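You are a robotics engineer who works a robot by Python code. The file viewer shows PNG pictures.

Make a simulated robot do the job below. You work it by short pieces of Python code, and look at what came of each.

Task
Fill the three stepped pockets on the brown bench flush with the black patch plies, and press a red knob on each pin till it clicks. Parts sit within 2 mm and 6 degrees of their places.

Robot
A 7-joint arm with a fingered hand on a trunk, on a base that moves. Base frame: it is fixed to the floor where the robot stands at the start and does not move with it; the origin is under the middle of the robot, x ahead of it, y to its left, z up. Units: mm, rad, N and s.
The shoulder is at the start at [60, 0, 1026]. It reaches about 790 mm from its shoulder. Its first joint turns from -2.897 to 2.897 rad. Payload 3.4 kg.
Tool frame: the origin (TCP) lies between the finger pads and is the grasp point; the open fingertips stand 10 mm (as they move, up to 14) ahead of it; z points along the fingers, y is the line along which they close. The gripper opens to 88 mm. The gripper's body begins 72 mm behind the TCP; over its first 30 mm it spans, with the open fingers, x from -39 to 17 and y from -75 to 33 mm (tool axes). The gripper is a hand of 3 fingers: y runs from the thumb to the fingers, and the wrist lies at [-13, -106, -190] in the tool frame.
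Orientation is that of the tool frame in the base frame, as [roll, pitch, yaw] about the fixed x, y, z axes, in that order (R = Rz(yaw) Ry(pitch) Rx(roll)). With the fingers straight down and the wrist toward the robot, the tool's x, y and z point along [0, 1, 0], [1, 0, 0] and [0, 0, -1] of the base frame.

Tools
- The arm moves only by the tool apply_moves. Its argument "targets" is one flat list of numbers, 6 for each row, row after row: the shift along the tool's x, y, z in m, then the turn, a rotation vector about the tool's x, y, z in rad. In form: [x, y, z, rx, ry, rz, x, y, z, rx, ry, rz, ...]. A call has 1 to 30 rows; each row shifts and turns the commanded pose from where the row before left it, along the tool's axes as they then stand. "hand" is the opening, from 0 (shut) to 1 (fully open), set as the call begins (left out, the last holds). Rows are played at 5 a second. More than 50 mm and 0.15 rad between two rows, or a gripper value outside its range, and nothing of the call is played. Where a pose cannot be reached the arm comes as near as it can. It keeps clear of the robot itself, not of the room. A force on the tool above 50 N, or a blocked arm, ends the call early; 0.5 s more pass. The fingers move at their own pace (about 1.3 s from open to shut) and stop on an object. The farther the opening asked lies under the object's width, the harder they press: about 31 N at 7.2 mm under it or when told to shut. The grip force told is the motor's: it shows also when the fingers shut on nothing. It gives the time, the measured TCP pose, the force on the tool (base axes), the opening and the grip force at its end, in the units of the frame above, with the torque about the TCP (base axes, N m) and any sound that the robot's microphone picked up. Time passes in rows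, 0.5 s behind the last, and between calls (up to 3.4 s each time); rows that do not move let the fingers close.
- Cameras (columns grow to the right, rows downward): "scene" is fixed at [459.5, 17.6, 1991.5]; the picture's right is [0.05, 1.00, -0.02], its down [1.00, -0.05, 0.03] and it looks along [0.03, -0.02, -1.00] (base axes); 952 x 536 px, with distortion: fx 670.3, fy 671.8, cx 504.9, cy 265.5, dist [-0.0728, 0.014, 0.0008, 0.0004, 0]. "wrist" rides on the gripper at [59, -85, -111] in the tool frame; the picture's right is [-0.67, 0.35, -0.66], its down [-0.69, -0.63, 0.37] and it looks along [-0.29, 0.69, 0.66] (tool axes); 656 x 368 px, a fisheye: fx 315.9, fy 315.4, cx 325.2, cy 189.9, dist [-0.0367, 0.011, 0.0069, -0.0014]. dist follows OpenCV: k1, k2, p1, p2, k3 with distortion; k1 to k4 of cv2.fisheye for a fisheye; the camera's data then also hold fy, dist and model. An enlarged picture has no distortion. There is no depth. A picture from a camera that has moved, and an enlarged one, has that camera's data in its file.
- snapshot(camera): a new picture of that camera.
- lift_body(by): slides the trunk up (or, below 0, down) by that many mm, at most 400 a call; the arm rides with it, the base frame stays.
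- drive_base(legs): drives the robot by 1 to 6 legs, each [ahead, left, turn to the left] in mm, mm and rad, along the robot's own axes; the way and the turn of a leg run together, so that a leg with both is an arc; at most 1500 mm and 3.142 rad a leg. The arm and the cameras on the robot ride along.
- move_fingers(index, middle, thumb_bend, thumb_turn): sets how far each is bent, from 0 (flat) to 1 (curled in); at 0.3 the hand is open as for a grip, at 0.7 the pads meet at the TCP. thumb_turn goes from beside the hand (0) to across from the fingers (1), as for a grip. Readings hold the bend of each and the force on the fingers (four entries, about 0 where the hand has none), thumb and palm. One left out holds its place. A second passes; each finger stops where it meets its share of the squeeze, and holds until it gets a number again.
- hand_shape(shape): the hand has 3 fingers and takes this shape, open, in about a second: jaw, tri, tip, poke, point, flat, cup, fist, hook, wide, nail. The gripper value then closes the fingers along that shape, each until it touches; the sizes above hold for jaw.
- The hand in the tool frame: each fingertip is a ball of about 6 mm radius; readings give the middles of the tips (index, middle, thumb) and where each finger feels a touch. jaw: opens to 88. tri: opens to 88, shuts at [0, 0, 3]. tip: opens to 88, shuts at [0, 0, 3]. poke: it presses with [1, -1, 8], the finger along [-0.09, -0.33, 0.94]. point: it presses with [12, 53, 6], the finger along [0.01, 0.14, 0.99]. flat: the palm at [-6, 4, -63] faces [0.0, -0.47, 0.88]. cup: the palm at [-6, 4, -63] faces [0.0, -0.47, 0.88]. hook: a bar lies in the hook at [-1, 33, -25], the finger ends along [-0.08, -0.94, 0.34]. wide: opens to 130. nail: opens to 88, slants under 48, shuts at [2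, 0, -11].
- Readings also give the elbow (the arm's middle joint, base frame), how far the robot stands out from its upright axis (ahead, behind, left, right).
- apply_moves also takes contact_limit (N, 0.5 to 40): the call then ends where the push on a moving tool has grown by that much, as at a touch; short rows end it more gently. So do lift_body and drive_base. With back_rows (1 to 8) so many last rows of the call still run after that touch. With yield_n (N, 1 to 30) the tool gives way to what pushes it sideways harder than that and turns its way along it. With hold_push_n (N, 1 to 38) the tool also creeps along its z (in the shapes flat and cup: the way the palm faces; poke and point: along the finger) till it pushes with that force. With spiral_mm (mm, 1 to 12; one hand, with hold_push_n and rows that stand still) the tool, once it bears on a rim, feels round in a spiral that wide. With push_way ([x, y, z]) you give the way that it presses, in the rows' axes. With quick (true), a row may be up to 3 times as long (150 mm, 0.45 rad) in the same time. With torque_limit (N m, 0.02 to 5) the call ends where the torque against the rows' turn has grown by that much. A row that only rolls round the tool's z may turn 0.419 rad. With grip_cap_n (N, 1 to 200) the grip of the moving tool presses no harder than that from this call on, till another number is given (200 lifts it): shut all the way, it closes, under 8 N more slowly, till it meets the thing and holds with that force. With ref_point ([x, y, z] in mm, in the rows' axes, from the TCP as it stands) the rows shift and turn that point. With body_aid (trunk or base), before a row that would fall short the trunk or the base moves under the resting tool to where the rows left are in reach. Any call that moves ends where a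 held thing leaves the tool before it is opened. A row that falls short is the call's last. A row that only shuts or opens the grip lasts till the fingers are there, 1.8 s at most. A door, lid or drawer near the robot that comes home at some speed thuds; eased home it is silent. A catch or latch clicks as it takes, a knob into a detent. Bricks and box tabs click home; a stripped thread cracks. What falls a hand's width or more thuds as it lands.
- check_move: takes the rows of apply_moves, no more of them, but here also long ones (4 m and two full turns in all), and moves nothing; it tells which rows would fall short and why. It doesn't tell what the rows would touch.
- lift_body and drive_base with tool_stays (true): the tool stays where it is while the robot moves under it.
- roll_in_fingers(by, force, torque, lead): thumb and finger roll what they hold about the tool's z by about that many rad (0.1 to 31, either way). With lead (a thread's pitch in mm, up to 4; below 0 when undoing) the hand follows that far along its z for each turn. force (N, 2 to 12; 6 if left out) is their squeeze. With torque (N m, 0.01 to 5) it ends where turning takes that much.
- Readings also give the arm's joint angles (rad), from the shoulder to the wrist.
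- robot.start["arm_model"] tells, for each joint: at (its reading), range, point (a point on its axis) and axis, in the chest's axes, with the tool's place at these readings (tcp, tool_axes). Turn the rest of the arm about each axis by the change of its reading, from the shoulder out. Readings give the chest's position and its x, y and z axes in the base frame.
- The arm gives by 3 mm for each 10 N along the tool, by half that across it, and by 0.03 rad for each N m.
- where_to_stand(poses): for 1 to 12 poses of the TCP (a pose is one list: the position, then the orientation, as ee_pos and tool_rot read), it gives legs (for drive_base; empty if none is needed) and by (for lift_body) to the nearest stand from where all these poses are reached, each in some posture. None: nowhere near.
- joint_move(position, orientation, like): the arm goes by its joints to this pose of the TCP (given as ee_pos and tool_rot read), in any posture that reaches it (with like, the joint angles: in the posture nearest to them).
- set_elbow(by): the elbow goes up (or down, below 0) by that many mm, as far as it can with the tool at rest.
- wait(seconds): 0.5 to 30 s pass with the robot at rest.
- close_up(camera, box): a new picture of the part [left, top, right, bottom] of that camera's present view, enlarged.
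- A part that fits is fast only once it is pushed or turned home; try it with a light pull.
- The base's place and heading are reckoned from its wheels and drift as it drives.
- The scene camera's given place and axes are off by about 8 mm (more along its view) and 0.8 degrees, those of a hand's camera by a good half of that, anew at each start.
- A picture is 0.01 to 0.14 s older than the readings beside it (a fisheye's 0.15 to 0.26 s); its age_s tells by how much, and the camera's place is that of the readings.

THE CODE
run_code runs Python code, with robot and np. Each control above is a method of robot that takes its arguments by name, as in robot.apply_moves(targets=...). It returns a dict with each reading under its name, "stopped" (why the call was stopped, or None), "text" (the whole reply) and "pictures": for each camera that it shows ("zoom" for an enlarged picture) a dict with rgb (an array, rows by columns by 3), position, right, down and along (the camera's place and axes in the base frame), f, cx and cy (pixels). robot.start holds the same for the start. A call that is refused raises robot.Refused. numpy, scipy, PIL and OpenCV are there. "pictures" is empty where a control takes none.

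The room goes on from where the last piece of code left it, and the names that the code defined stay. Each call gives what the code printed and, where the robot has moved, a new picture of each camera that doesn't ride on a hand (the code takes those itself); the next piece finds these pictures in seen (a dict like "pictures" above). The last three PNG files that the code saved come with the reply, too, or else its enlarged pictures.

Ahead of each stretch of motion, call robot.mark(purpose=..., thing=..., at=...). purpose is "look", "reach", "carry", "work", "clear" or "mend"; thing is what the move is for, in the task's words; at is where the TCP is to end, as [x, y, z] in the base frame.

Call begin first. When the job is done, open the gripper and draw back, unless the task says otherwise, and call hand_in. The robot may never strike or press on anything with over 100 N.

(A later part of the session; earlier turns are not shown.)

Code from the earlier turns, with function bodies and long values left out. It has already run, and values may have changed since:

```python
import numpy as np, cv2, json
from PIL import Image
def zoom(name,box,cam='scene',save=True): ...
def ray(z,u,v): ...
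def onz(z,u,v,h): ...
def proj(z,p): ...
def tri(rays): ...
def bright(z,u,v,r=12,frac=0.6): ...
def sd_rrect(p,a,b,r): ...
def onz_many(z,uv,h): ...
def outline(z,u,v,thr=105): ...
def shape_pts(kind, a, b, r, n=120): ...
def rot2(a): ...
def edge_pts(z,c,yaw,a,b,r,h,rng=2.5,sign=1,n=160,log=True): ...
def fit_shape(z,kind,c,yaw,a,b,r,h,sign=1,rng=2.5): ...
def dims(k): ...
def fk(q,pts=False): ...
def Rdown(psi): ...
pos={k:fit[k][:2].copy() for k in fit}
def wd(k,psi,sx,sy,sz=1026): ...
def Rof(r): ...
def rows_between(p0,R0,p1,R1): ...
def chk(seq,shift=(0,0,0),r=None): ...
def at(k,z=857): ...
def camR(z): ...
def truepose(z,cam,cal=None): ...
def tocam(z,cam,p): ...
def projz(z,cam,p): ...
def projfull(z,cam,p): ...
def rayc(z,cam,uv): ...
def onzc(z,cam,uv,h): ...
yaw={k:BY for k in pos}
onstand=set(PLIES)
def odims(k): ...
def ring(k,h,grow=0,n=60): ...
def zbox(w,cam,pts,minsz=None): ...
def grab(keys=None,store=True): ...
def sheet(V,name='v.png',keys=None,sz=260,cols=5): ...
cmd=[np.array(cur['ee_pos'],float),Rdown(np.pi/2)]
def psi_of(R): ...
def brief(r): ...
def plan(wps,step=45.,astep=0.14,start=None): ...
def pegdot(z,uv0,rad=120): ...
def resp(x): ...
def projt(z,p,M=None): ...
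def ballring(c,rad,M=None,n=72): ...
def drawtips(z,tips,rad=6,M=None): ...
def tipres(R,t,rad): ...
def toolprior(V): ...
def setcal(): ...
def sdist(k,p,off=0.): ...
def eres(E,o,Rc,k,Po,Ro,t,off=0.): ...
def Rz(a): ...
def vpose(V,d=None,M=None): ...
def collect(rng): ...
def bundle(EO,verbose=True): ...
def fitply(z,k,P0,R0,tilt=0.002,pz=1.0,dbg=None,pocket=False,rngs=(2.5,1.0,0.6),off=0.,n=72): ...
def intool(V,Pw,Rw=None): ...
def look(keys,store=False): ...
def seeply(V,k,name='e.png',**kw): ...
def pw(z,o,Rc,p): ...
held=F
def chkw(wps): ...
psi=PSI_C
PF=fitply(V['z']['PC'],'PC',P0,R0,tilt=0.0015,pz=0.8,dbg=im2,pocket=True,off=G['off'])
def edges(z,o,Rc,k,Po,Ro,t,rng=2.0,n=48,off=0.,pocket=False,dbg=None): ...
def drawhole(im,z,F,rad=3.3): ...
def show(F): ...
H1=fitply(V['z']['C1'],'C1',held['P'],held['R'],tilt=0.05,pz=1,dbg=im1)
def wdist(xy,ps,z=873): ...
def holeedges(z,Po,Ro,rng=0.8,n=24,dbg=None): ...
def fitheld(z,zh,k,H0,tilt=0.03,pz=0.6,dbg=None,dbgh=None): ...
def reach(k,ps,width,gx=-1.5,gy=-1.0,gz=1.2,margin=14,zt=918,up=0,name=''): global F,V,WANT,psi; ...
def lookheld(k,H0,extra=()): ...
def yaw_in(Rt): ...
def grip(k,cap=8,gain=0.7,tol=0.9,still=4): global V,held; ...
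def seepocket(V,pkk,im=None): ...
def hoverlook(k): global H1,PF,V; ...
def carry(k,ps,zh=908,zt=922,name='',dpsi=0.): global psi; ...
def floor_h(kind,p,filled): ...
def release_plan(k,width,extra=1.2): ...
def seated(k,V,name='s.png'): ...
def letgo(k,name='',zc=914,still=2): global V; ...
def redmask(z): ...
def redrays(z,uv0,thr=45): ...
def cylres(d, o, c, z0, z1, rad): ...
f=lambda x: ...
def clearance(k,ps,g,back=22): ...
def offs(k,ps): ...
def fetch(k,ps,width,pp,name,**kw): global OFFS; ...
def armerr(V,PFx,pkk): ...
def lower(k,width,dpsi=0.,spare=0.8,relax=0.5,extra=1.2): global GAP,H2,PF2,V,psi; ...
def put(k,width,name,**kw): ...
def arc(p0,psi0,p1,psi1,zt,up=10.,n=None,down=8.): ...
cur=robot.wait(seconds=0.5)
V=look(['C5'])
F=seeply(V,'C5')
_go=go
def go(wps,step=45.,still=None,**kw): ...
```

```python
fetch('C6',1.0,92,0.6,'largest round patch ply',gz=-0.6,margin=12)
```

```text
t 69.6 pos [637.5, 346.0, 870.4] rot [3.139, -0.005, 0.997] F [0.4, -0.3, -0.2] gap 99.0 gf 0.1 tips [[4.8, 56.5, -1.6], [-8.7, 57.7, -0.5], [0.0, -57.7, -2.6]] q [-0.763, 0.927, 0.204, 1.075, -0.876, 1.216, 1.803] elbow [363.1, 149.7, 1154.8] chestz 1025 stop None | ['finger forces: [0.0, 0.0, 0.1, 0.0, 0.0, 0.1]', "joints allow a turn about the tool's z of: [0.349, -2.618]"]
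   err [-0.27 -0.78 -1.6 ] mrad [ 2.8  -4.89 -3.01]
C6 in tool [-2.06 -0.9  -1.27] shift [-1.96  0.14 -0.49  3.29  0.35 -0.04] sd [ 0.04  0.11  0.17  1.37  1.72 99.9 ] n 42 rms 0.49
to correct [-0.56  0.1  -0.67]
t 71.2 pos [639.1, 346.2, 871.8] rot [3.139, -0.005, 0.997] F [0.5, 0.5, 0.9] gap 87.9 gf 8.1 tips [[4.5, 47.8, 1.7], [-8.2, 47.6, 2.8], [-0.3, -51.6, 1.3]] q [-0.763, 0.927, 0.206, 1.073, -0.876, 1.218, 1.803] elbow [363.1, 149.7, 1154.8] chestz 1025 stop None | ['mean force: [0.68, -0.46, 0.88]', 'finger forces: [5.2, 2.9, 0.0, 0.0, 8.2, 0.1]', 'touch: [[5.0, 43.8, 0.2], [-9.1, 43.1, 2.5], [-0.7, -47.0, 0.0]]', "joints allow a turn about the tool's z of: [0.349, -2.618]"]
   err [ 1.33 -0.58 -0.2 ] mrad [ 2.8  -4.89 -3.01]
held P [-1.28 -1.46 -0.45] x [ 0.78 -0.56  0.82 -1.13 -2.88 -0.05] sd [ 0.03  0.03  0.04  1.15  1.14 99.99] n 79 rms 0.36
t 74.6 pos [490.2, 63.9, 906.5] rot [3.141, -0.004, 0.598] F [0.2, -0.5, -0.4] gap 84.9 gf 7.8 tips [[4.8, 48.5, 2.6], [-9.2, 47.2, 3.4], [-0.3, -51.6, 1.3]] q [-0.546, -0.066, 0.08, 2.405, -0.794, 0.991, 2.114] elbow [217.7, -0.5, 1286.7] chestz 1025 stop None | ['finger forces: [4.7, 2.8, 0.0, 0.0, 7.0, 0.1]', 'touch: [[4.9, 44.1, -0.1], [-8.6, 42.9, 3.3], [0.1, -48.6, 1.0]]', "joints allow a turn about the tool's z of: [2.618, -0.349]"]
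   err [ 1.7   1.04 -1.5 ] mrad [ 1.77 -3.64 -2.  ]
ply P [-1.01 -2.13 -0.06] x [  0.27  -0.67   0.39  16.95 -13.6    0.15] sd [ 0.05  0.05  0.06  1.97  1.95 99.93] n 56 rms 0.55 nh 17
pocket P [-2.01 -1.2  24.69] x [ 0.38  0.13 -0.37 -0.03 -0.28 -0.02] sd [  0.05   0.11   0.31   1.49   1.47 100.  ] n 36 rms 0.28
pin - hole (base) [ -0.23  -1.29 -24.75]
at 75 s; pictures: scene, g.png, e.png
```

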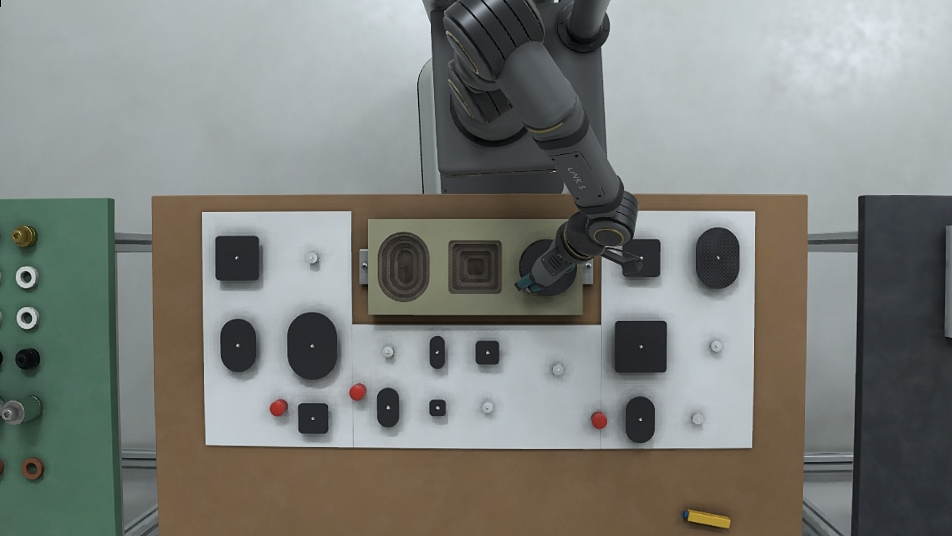

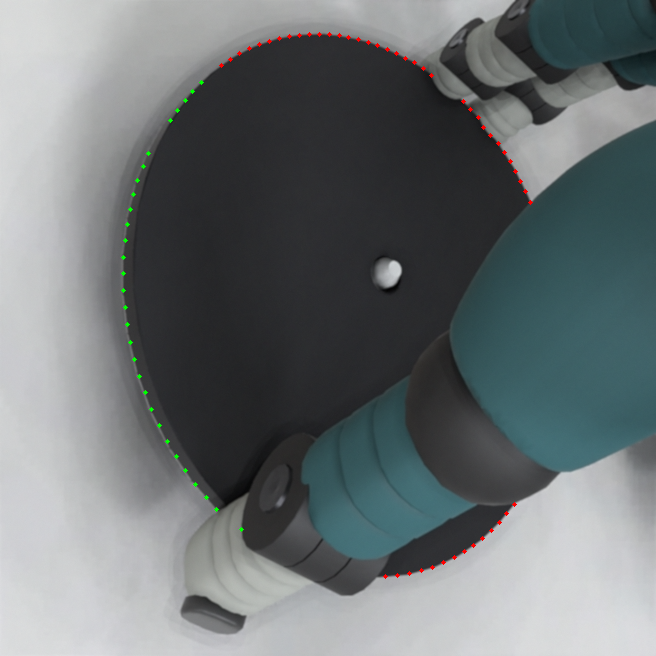

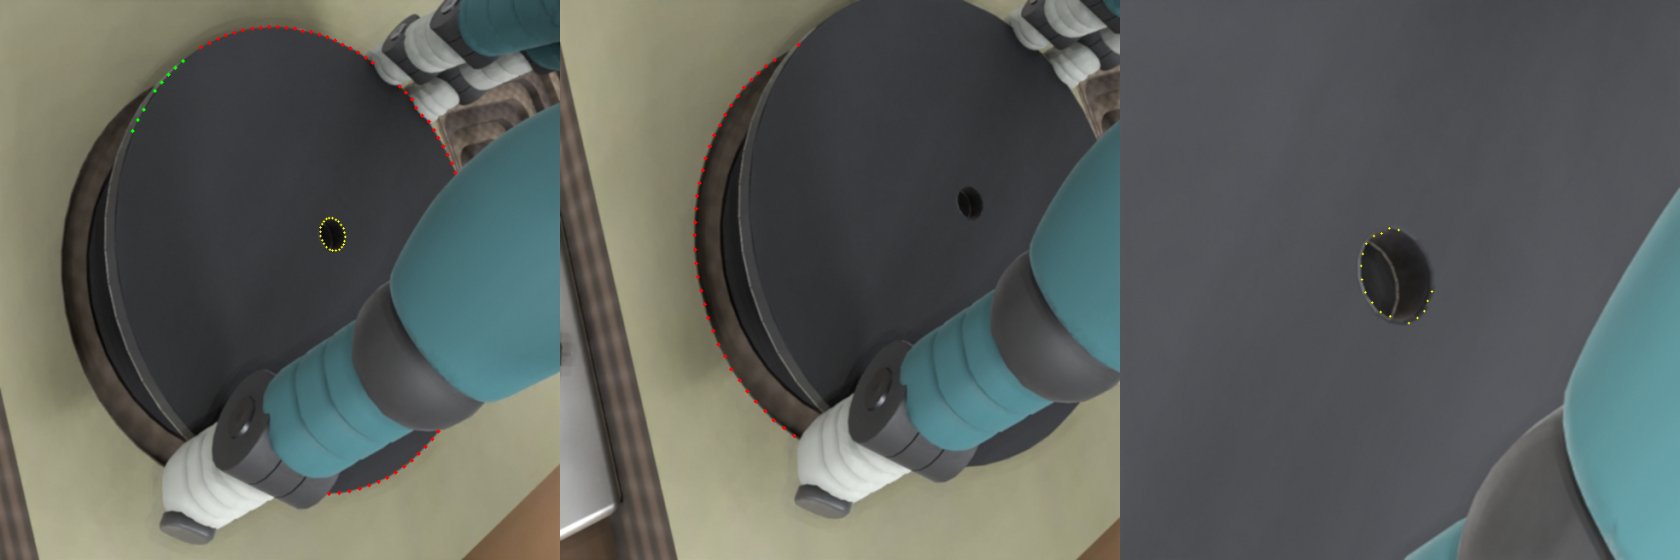

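```python
OFFP=np.array([1.0,0.1,0.3])
put('C6',92,'largest round patch ply',spare=0.6)
```

```text
gap 98.7 tcp over block 9.2
t 75.9 pos [489.2, 61.5, 891.8] rot [3.14, -0.004, 0.598] F [-0.6, 0.8, 2.2] gap 84.5 gf 8.2 tips [[4.8, 48.5, 2.6], [-9.2, 47.2, 3.4], [-0.3, -51.6, 1.3]] q [-0.541, -0.024, 0.08, 2.424, -0.831, 0.951, 2.168] elbow [227.4, 5.1, 1289.1] chestz 1027 stop None | ['finger forces: [4.6, 5.3, 0.0, 0.1, 7.1, 0.1]', 'touch: [[5.1, 43.2, 0.2], [-8.9, 46.3, 6.4], [0.5, -47.9, 0.7]]', "joints allow a turn about the tool's z of: [2.793, -0.349]"]
   err [ 0.94 -0.21  1.1 ] mrad [ 0.94 -4.2  -2.  ]
pocket P [-0.86 -2.64 10.69] x [ 0.41  0.36 -0.01 -0.17  0.36  0.1 ] sd [  0.05   0.07   0.2    1.49   1.4  100.  ] n 36 rms 0.34
arm err C6 [ 0.98  0.38 -2.06] [ 1.11 -0.26  1.25]
t 77.3 pos [488.5, 60.9, 890.2] rot [3.141, -0.004, 0.598] F [-0.9, 0.3, -0.1] gap 95.0 gf 0.1 tips [[4.7, 52.2, 1.6], [-9.2, 55.4, -0.3], [-0.1, -56.3, -1.2]] q [-0.541, -0.024, 0.08, 2.429, -0.831, 0.946, 2.169] elbow [229.5, 4.4, 1285.5] chestz 1027 stop None | ['mean force: [-0.34, 0.26, 1.16]', 'finger forces: [0.1, 0.0, 0.0, 0.0, 0.1, 0.0]', "joints allow a turn about the tool's z of: [2.793, -0.349]"]
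   err [ 0.24 -0.81 -0.5 ] mrad [ 1.77 -3.64 -2.  ]
t 78.4 pos [487.7, 60.1, 914.2] rot [3.141, -0.004, 0.598] F [-0.6, -0.8, 0.6] gap 94.8 gf 0.1 tips [[4.7, 52.2, 1.6], [-9.2, 55.4, -0.3], [-0.1, -56.3, -1.2]] q [-0.541, -0.094, 0.08, 2.409, -0.782, 1.005, 2.087] elbow [208.3, -4.1, 1290.4] chestz 1027 stop None | ['finger forces: [0.0, 0.0, 0.0, 0.0, 0.1, 0.0]', "joints allow a turn about the tool's z of: [2.618, -0.349]"]
   err [-0.56 -1.61  0.2 ] mrad [ 1.77 -3.64 -2.  ]
at 78 s; pictures: scene, d.png, s.png
```

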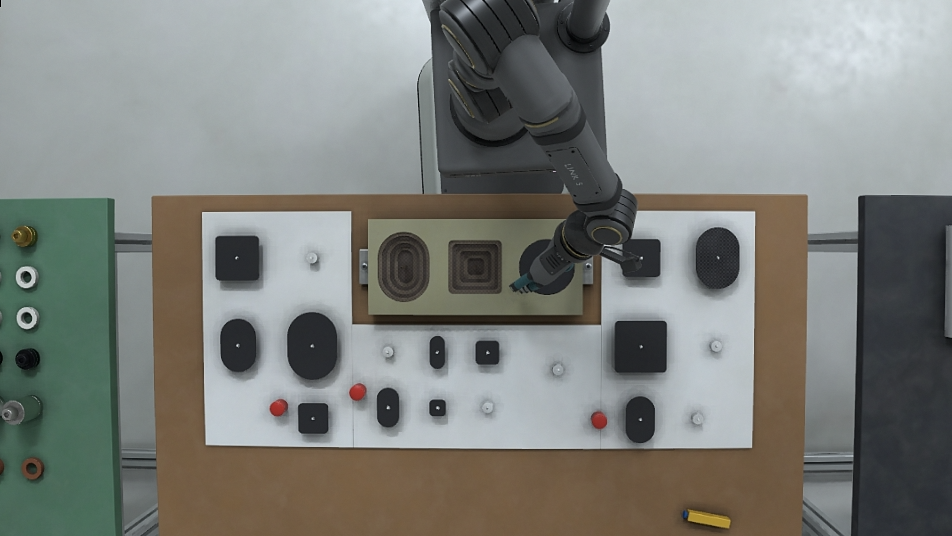

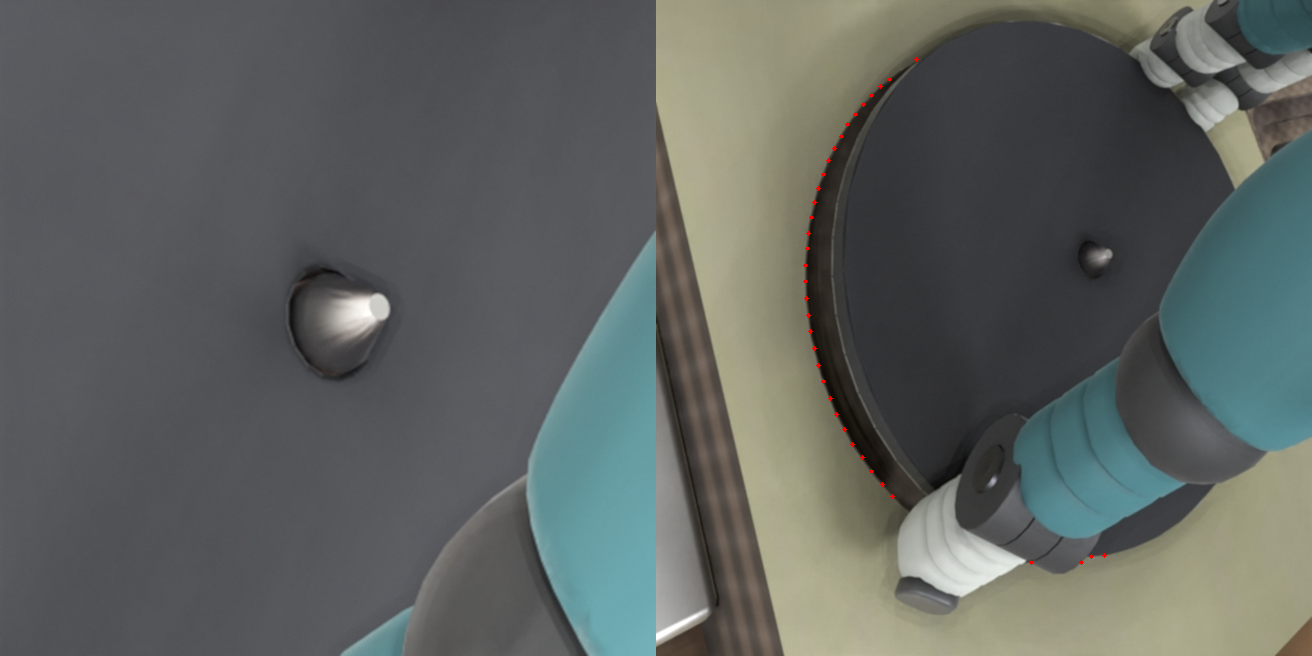

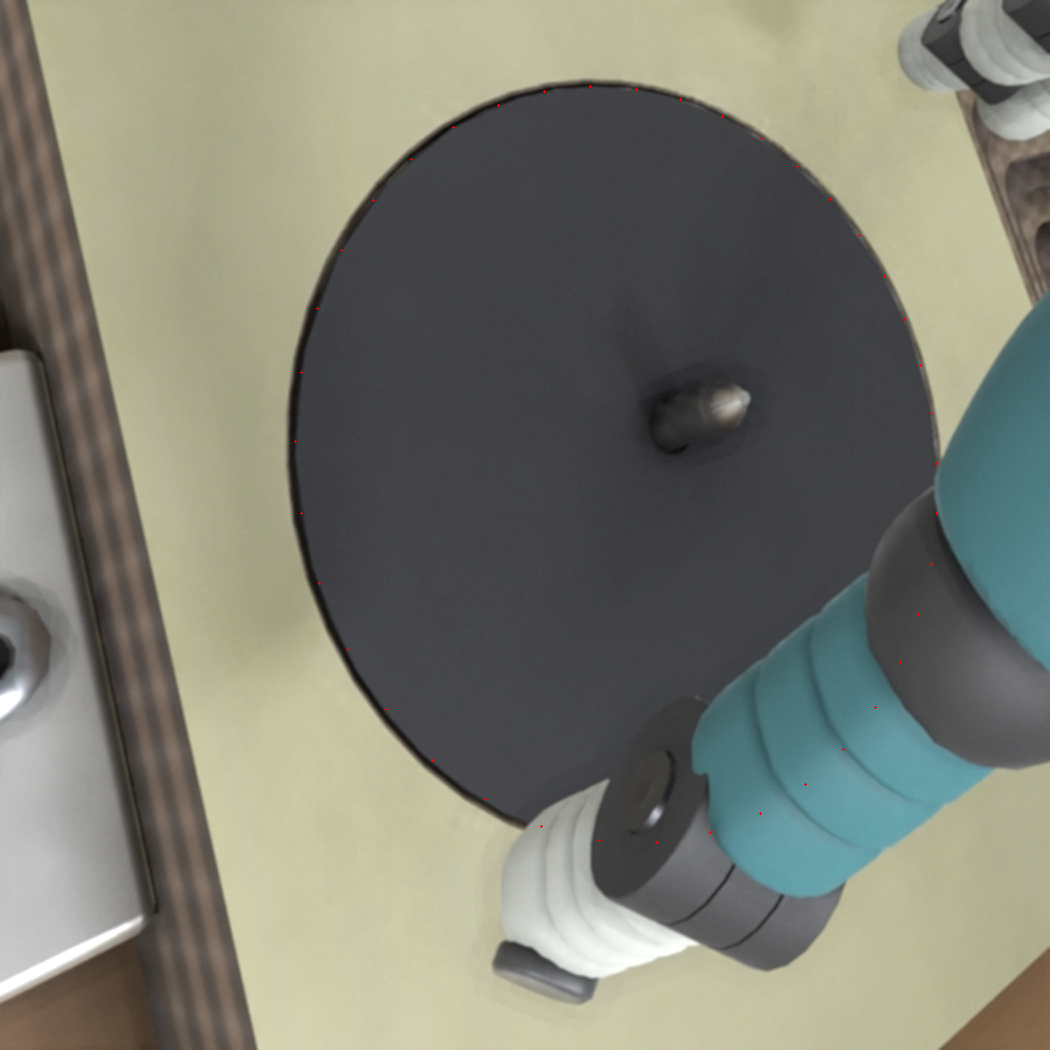

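```python
BY=float(np.mean([yaw[k] for k in ('PO','PS')]));H=BY+np.pi/2;print(BY)
def chkseq(seq):
    wps=[];p,ps=cmd[0],psi
    for k,q,z in seq:
        t=np.r_[pos[k],z];w=arc(p,ps,t,q,920,up=0,down=0);wps+=[x[:4] for x in (w[len(w)//3],w[2*len(w)//3],w[-1])];p,ps=t,q
    return chkw(wps)
for k,q in (('S1',BY),('S3',BY),('S3',H),('S4',BY),('S5',BY),('S6',BY),('O2',BY),('O4',BY),('O5',BY),('O6',BY)):
    print(k,round(q,2),int(wdist(pos[k],q)),clearance(k,q,2*dims(k)[1]+14),chkseq([('P'+k[0],BY,900),(k,q,873),('P'+k[0],BY,880)]))
print('O3',clearance('O3',H,94),wdist(pos['PO'],H,885),chkseq([('PO',BY,900),('O3',H,873),('PO',H,908),('PO',H,885)][:3]),chkseq([('O3',H,873),('PO',H,885)]))
def wrap(a,m): return (a+m/2)%m-m/2
def misyaw(k,Hf,Pf): return wrap(yaw_in(Hf['R'])-yaw_in(Pf['R']),np.pi/2 if k[0]=='S' else np.pi)
OFFS=offs('S1',BY)
reach('S1',BY,28,name='smallest square patch ply',gx=-2.1,gz=1.0)
print(np.degrees(yaw_in(F['R'])))
```

```text
-0.0514533615536312
S1 -0.05 505 ('O2', np.float64(23.0)) every row is in reach
S3 -0.05 564 ('K1', np.float64(-5.9)) every row is in reach
S3 1.52 540 ('O6', np.float64(12.1)) every row is in reach
S4 -0.05 435 ('O5', np.float64(32.0)) every row is in reach
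S5 -0.05 419 ('O6', np.float64(93.4)) every row is in reach
S6 -0.05 536 ('block', np.float64(46.6)) every row is in reach
O2 -0.05 511 ('K2', np.float64(-1.8)) every row is in reach
O4 -0.05 522 ('O6', np.float64(27.0)) every row is in reach
O5 -0.05 547 ('S4', np.float64(32.0)) every row is in reach
O6 -0.05 450 ('O4', np.float64(27.0)) every row is in reach
O3 ('S6', np.float64(11.9)) 242.1735520853278 every row is in reach every row is in reach
t 81.8 pos [717.6, -134.9, 874.0] rot [-3.139, -0.004, -0.052] F [0.2, 0.1, -0.2] gap 41.7 gf 0.0 tips [[5.3, 27.6, 2.9], [-8.7, 27.1, 2.9], [-1.1, -28.4, 2.9]] q [-0.089, 0.831, -0.199, 1.236, -0.552, 1.15, 1.826] elbow [419.1, -0.8, 1176.9] chestz 1025 stop None | ['finger forces: [0.0, 0.0, 0.1, 0.1, 0.0, 0.0]', "joints allow a turn about the tool's z of: [0.524, -3.142]"]
   err [-0.67  0.36  0.51] mrad [ 2.38 -4.13 -0.54]
S1 in tool [-1.88 -1.25  1.57] shift [-1.2   0.23 -0.2   1.07 -0.76  3.75] sd [0.06 0.09 0.13 1.73 1.78 3.69] n 56 rms 0.21
to correct [ 0.22 -0.25  0.57]
-0.2638180729367
at 82 s; pictures: scene, e.png
```

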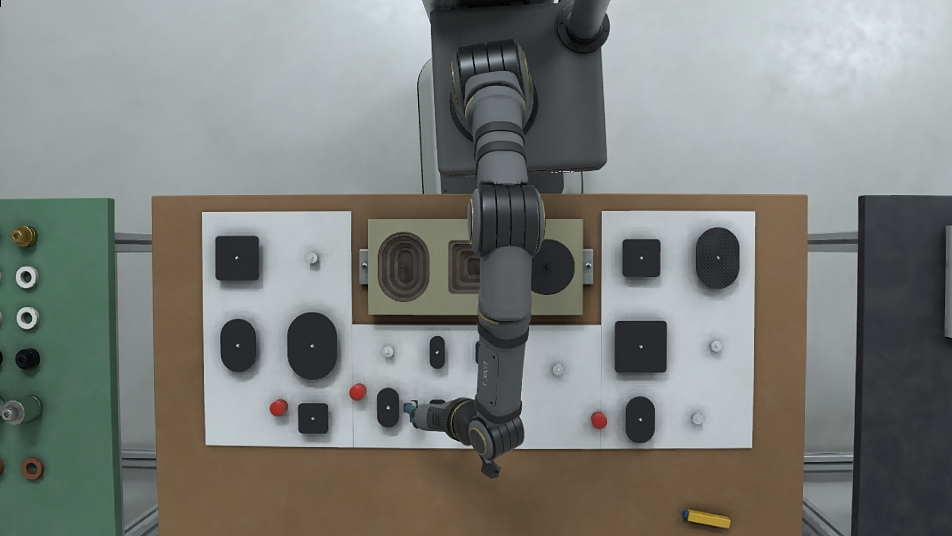

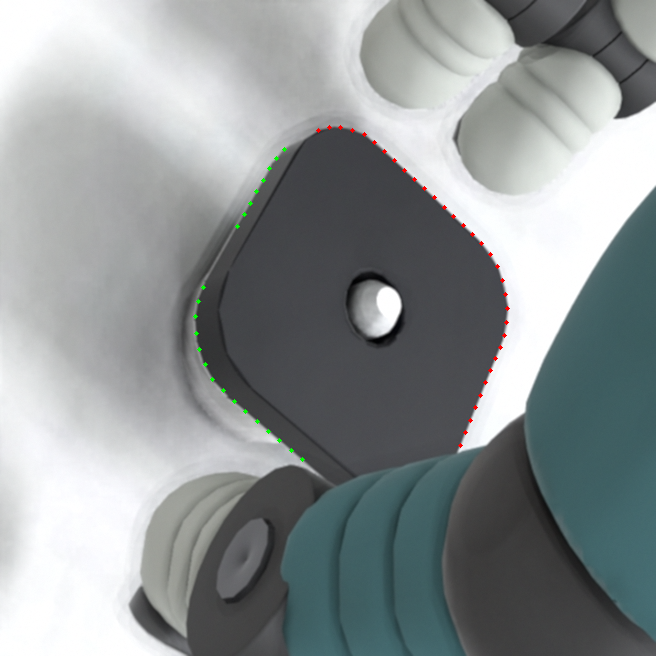

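```python
def carry_aligned(k,nominal,name):
    # yaw at which the held ply lines up with the pocket
    Rp=Rdown(nominal).T@Rz(yaw['P'+k[0]])
    m=wrap(yaw_in(held['R'])-yaw_in(Rp),np.pi/2 if k[0]=='S' else np.pi)
    print('turn in hand %.2f deg'%np.degrees(m))
    carry(k,nominal+m,name=name)
    print('left over the pin %.2f deg (sd %.2f)'%(np.degrees(misyaw(k,H1,PF)),np.degrees(np.hypot(H1['sd'][5],PF['sd'][5])/1000)))
grip('S1')
assert cur['gripper_force']>5 and 15<cur['finger_gap']<31
carry_aligned('S1',BY,'smallest square patch ply')
```

```text
t 83.7 pos [717.7, -134.9, 874.0] rot [-3.139, -0.004, -0.052] F [0.0, 0.2, 0.0] gap 25.0 gf 8.0 tips [[5.6, 16.6, 2.9], [-8.5, 19.0, 3.0], [-0.2, -18.7, 2.2]] q [-0.089, 0.831, -0.199, 1.236, -0.552, 1.15, 1.826] elbow [419.1, -0.8, 1176.9] chestz 1025 stop None | ['mean force: [0.03, -0.14, 0.0]', 'finger forces: [4.9, 2.5, 0.0, 0.1, 7.5, 0.1]', 'touch: [[4.5, 13.0, 3.5], [-7.7, 13.8, 2.8], [-0.8, -15.4, 1.7]]', "joints allow a turn about the tool's z of: [0.524, -3.142]"]
   err [-0.57  0.36  0.51] mrad [ 2.38 -4.13 -0.54]
held P [-1.06 -0.37  1.09] x [  0.82   0.87  -0.48  19.48 -12.86  11.38] sd [0.11 0.19 0.25 3.29 4.81 3.86] n 70 rms 0.35
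turn in hand -0.92 deg
t 85.9 pos [480.1, -57.2, 906.9] rot [3.137, -0.002, -0.065] F [0.3, 0.4, 0.0] gap 25.0 gf 8.2 tips [[5.6, 16.6, 2.9], [-8.5, 19.0, 3.0], [-0.2, -18.7, 2.2]] q [-0.393, -0.023, -0.168, 2.356, -0.698, 1.131, 2.274] elbow [234.0, -5.2, 1286.4] chestz 1026 stop None | ['finger forces: [4.9, 2.4, 0.0, 0.1, 7.3, 0.0]', 'touch: [[4.9, 12.8, 2.7], [-7.0, 14.6, 3.1], [-0.4, -14.7, 2.2]]', "joints allow a turn about the tool's z of: [2.443, -0.524]"]
   err [-0.9  0.1 -1.1] mrad [-4.71 -1.69  2.5 ]
ply P [-0.6  -0.94  0.35] x [  0.46  -0.57  -0.74   1.05 -16.76   4.29] sd [0.14 0.21 0.3  6.14 6.57 6.32] n 39 rms 0.53 nh 24
pocket P [-0.6  -0.94 27.31] x [-0.5   0.27  1.08  1.66  1.83 -0.13] sd [0.02 0.03 0.05 0.8  0.96 0.56] n 92 rms 0.18
pin - hole (base) [  0.05  -0.09 -26.96]
left over the pin -0.37 deg (sd 0.36)
at 86 s; pictures: scene, g.png, e.png
```

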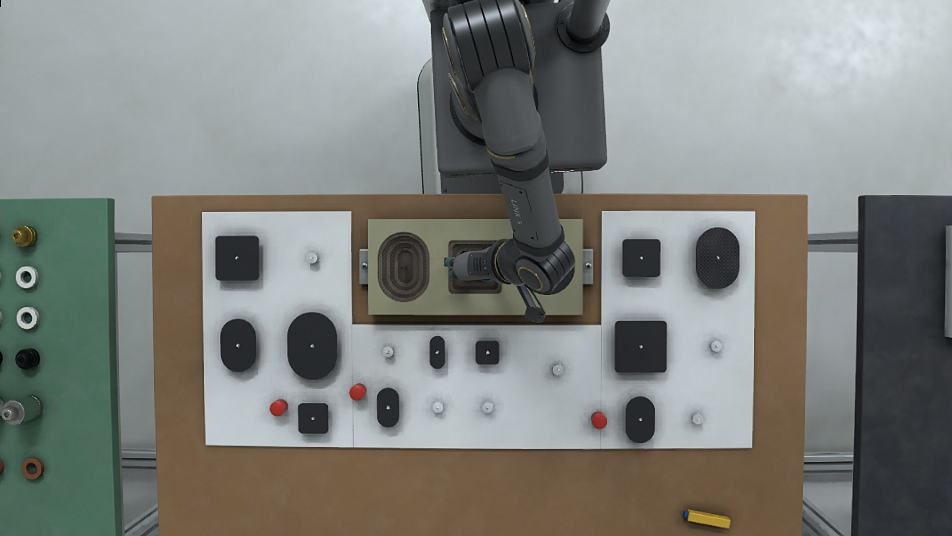

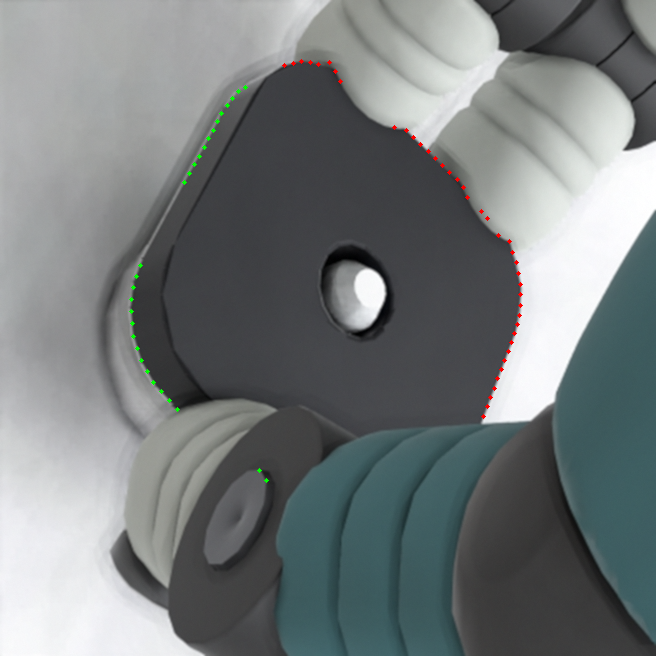

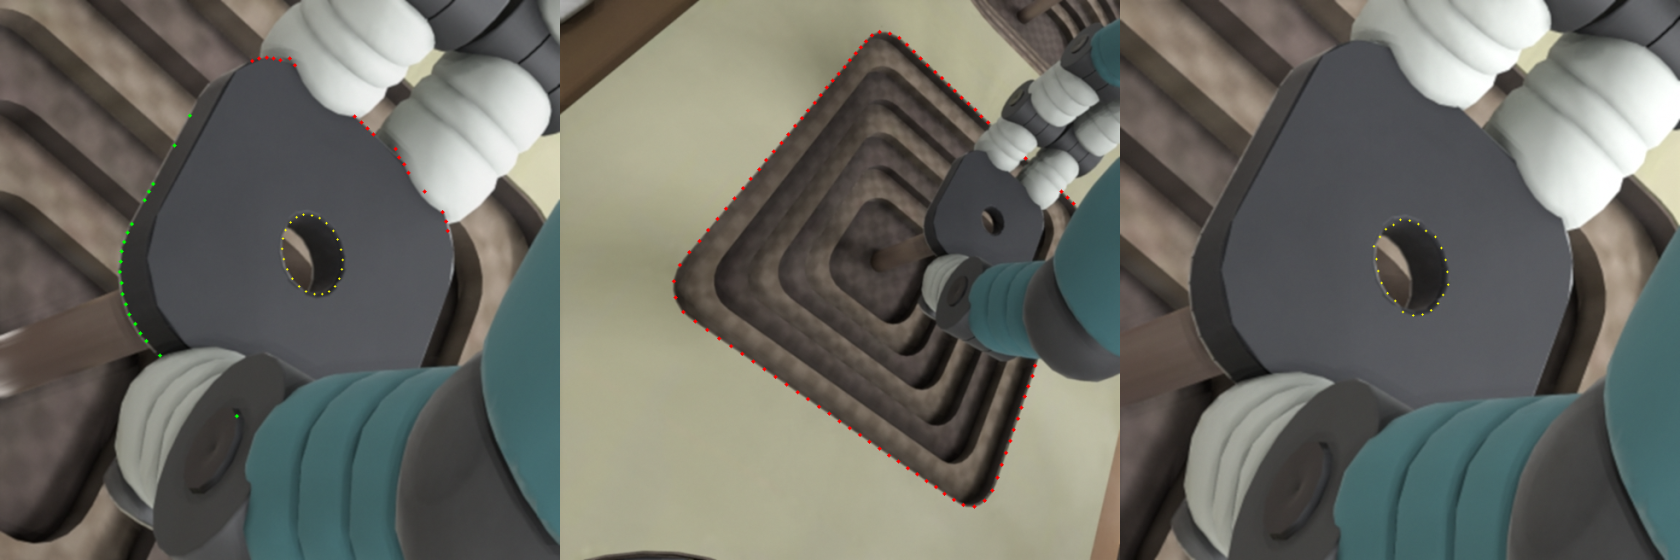

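```python
OFFP=np.array([0.4,0.0,0.3])
put('S1',28,'smallest square patch ply',spare=1.2,relax=0.3,dpsi=0.6*misyaw('S1',H1,PF))
```

```text
gap 32.3 tcp over block -4.4
t 87.8 pos [480.1, -57.9, 877.4] rot [3.137, -0.002, -0.074] F [1.6, -1.3, -0.8] gap 24.1 gf 8.3 tips [[5.6, 16.6, 2.9], [-8.5, 19.0, 3.0], [-0.2, -18.7, 2.2]] q [-0.389, 0.07, -0.168, 2.377, -0.719, 1.04, 2.349] elbow [259.5, 1.7, 1284.9] chestz 1026 stop None | ['finger forces: [5.4, 2.2, 0.1, 0.0, 6.9, 0.1]', 'touch: [[5.4, 13.0, 2.9], [-7.5, 13.1, 2.7], [0.2, -14.6, 2.6]]', "joints allow a turn about the tool's z of: [2.443, -0.349]"]
   err [-0.96 -0.41 -0.23] mrad [-4.73 -1.66 -2.65]
pocket P [ 0.14 -0.96 -3.67] x [ 0.73  0.59  0.09  1.1  -0.55  0.09] sd [0.02 0.03 0.04 0.78 0.91 0.49] n 85 rms 0.19
arm err S1 [ 0.45 -0.34  0.56] [-0.29 -0.21 -0.05]
t 89.1 pos [479.6, -57.6, 877.3] rot [3.137, -0.002, -0.076] F [0.0, 0.6, 0.1] gap 29.9 gf 0.1 tips [[5.6, 20.6, 4.6], [-8.4, 22.1, 3.5], [-0.3, -22.5, 3.4]] q [-0.389, 0.07, -0.168, 2.379, -0.719, 1.04, 2.351] elbow [259.5, 1.7, 1284.9] chestz 1026 stop None | ['mean force: [0.57, -0.33, 0.37]', 'finger forces: [0.0, 0.1, 0.0, 0.0, 0.1, 0.1]', "joints allow a turn about the tool's z of: [2.443, -0.349]"]
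   err [-1.46 -0.11 -0.33] mrad [-4.73 -1.66 -4.65]
t 90.2 pos [482.3, -55.1, 913.6] rot [3.137, -0.002, -0.076] F [-0.4, 0.3, 0.3] gap 29.9 gf 0.0 tips [[5.6, 20.6, 4.6], [-8.4, 22.1, 3.5], [-0.3, -22.5, 3.4]] q [-0.387, -0.028, -0.162, 2.339, -0.688, 1.154, 2.264] elbow [231.5, -7.1, 1285.3] chestz 1026 stop None | ['finger forces: [0.1, 0.0, 0.0, 0.1, 0.1, 0.0]', "joints allow a turn about the tool's z of: [2.443, -0.524]"]
   err [ 1.24  2.39 -0.4 ] mrad [-4.73 -1.66 -4.65]
at 90 s; pictures: scene, d.png, s.png
```

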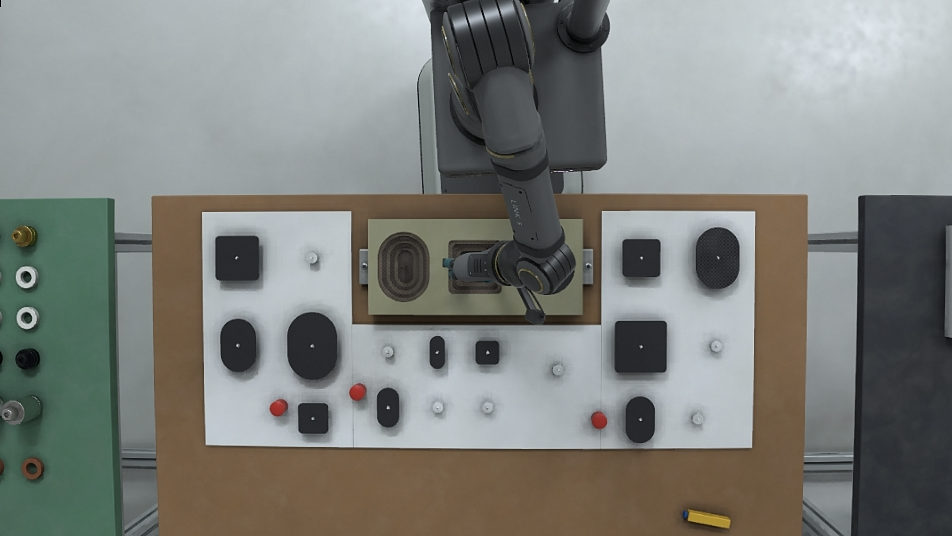

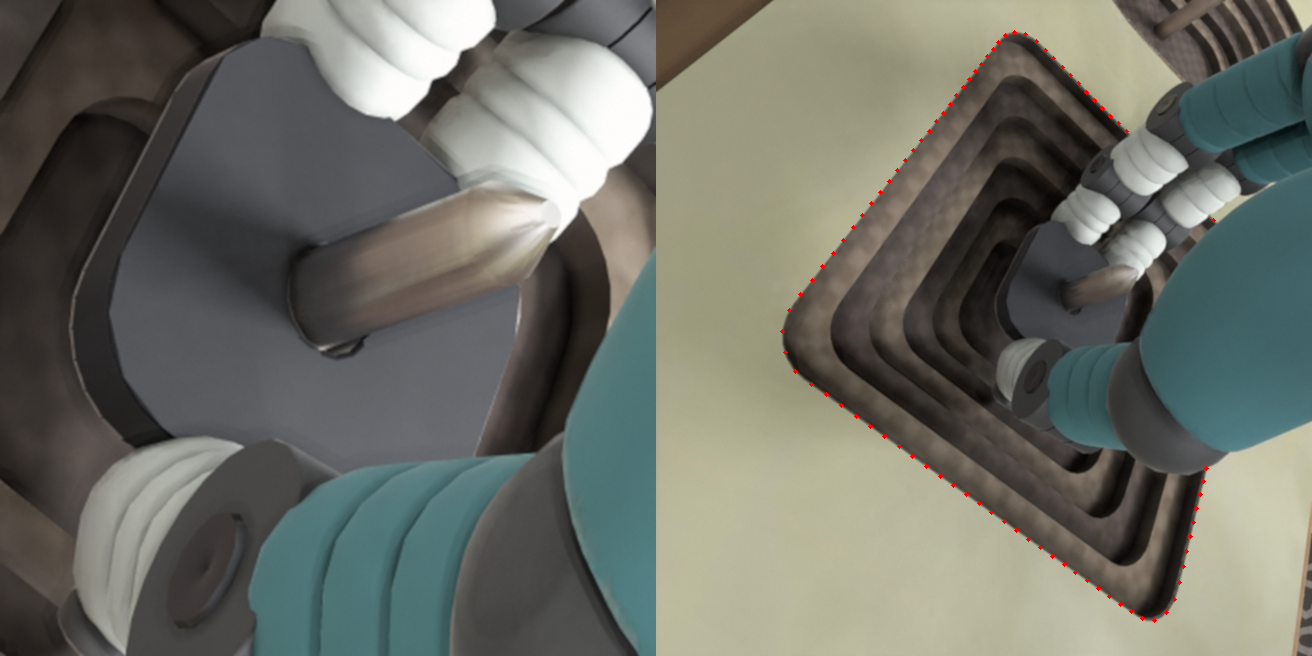

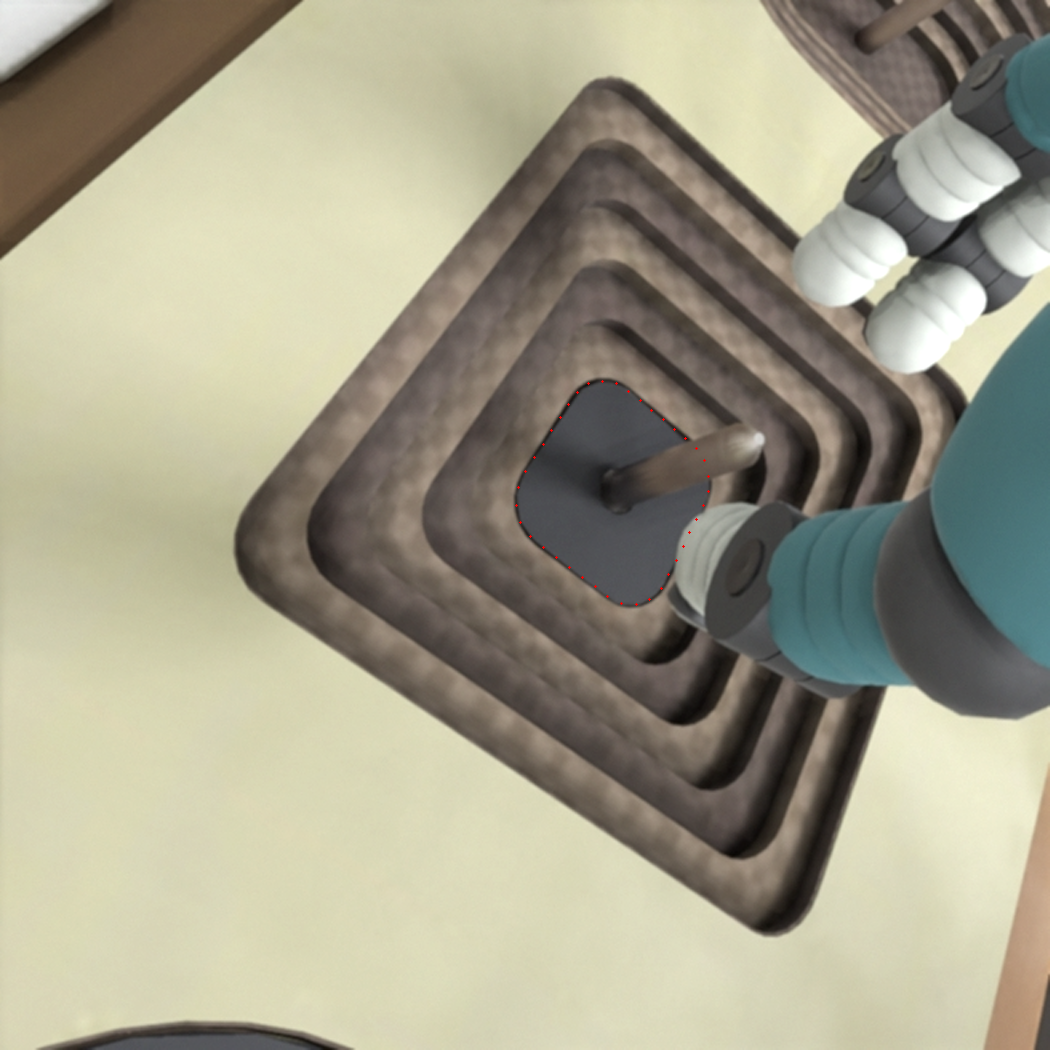

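```python
def fetch2(k,ps,width,nominal,name,**kw):
    global OFFS
    OFFS=offs(k,ps)+[-0.4,0,0.3]
    reach(k,ps,width,name=name,**kw)
    assert np.abs(F['P']-WANT).max()<4 and F['n']>25
    grip(k)
    assert cur['gripper_force']>5 and width-13<cur['finger_gap']<width+3
    carry_aligned(k,nominal,name)
fetch2('S2',BY,40,BY,'second square patch ply',gx=-1.8,gz=1.0)
```

```text
t 92.2 pos [628.6, -45.4, 872.9] rot [-3.141, 0.0, -0.05] F [0.6, -0.7, 0.5] gap 52.9 gf 0.1 tips [[5.0, 33.0, 3.7], [-9.1, 32.1, 4.0], [-0.4, -33.1, 3.1]] q [-0.318, 0.534, -0.178, 1.735, -0.609, 1.114, 2.121] elbow [362.0, 32.6, 1232.3] chestz 1026 stop None | ['finger forces: [0.0, 0.0, 0.0, 0.0, 0.1, 0.0]', "joints allow a turn about the tool's z of: [1.92, -1.396]"]
   err [ 0.63 -0.11  0.12] mrad [ 0.59 -0.03  1.45]
S2 in tool [-2.01 -0.4   2.8 ] shift [ 0.15  1.08  1.69  1.27 -0.7  -0.1 ] sd [0.06 0.11 0.15 1.84 1.62 2.29] n 41 rms 0.27
to correct [-0.21  0.6   1.8 ]
t 93.7 pos [628.6, -45.0, 871.1] rot [-3.141, -0.002, -0.05] F [0.2, 0.0, -0.5] gap 28.6 gf 0.1 tips [[5.6, 16.6, 2.9], [-9.1, 18.8, 2.3], [1.4, -15.4, 1.2]] q [-0.319, 0.536, -0.176, 1.737, -0.609, 1.11, 2.124] elbow [362.0, 32.6, 1232.3] chestz 1026 stop None | ['mean force: [0.07, -0.02, -0.19]', 'finger forces: [0.0, 0.0, 0.0, 0.0, 0.0, 0.0]', "joints allow a turn about the tool's z of: [1.92, -1.396]"]
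   err [ 0.63  0.29 -0.42] mrad [ 0.49 -2.03  1.45]
held P [-3.12 -0.43  2.44] x [ -1.1   -0.03   0.9    6.82  -0.03 -66.87] sd [0.53 0.37 0.63 8.26 9.98 9.37] n 12 rms 1.20
Traceback (most recent call last):
  File "code46", line 9, in <module>
    fetch2('S2',BY,40,BY,'second square patch ply',gx=-1.8,gz=1.0)
    ~~~~~~^^^^^^^^^^^^^^^^^^^^^^^^^^^^^^^^^^^^^^^^^^^^^^^^^^^^^^^^
  File "code46", line 7, in fetch2
    assert cur['gripper_force']>5 and width-13<cur['finger_gap']<width+3
           ^^^^^^^^^^^^^^^^^^^^^^^^^^^^^^^^^^^^^^^^^^^^^^^^^^^^^^^^^^^^^
AssertionError
at 94 s; pictures: scene, e.png, g.png
```

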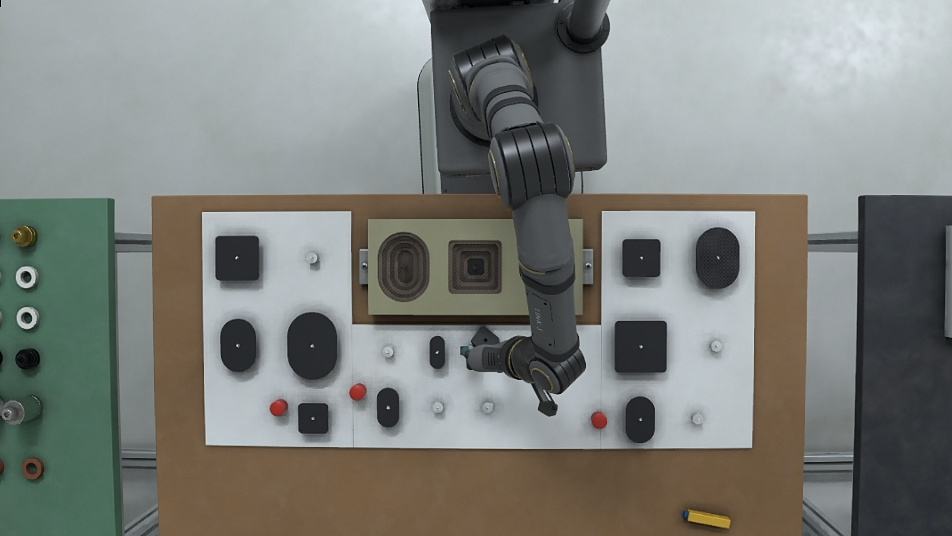

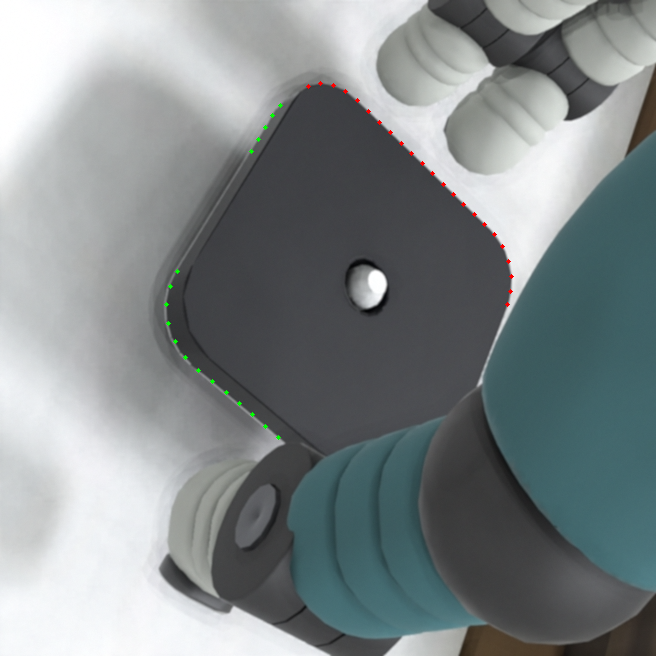

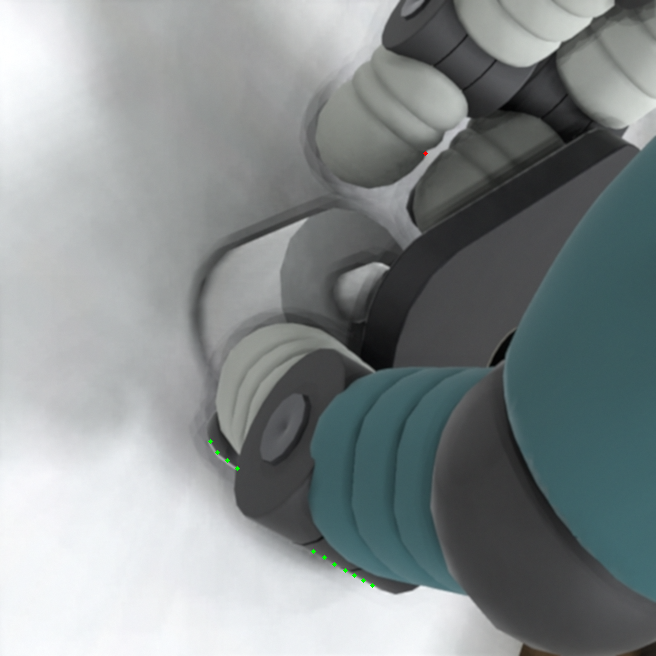

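```python
onstand.add('S2')
cur=robot.wait(seconds=0.5);brief(cur)
w=robot.snapshot(camera='wrist')['pictures']['wrist'];Image.fromarray(cv2.resize(w['rgb'],None,fx=2,fy=2)).save('w.png')
zoom('m1',[410,295,568,384]);zoom('m2',[240,190,400,350],'wrist');
```

```text
t 95.2 pos [629.0, -45.4, 870.9] rot [-3.141, -0.002, -0.05] F [1.1, -1.1, 0.1] gap 15.2 gf 8.1 tips [[5.1, 10.6, 3.6], [-8.6, 11.3, 2.5], [0.0, -13.9, 1.9]] q [-0.319, 0.536, -0.178, 1.735, -0.611, 1.11, 2.124] elbow [362.0, 32.6, 1232.3] chestz 1026 stop None | ['mean force: [0.5, -1.14, -0.1]', 'finger forces: [4.0, 2.5, 0.0, 0.1, 4.2, 0.0]', 'touch: [[2.2, 7.7, 2.9], [-7.6, 8.2, 3.9], [-1.2, -8.8, 2.5]]']
at 95 s; pictures: scene, w.png, m1.png, m2.png
```

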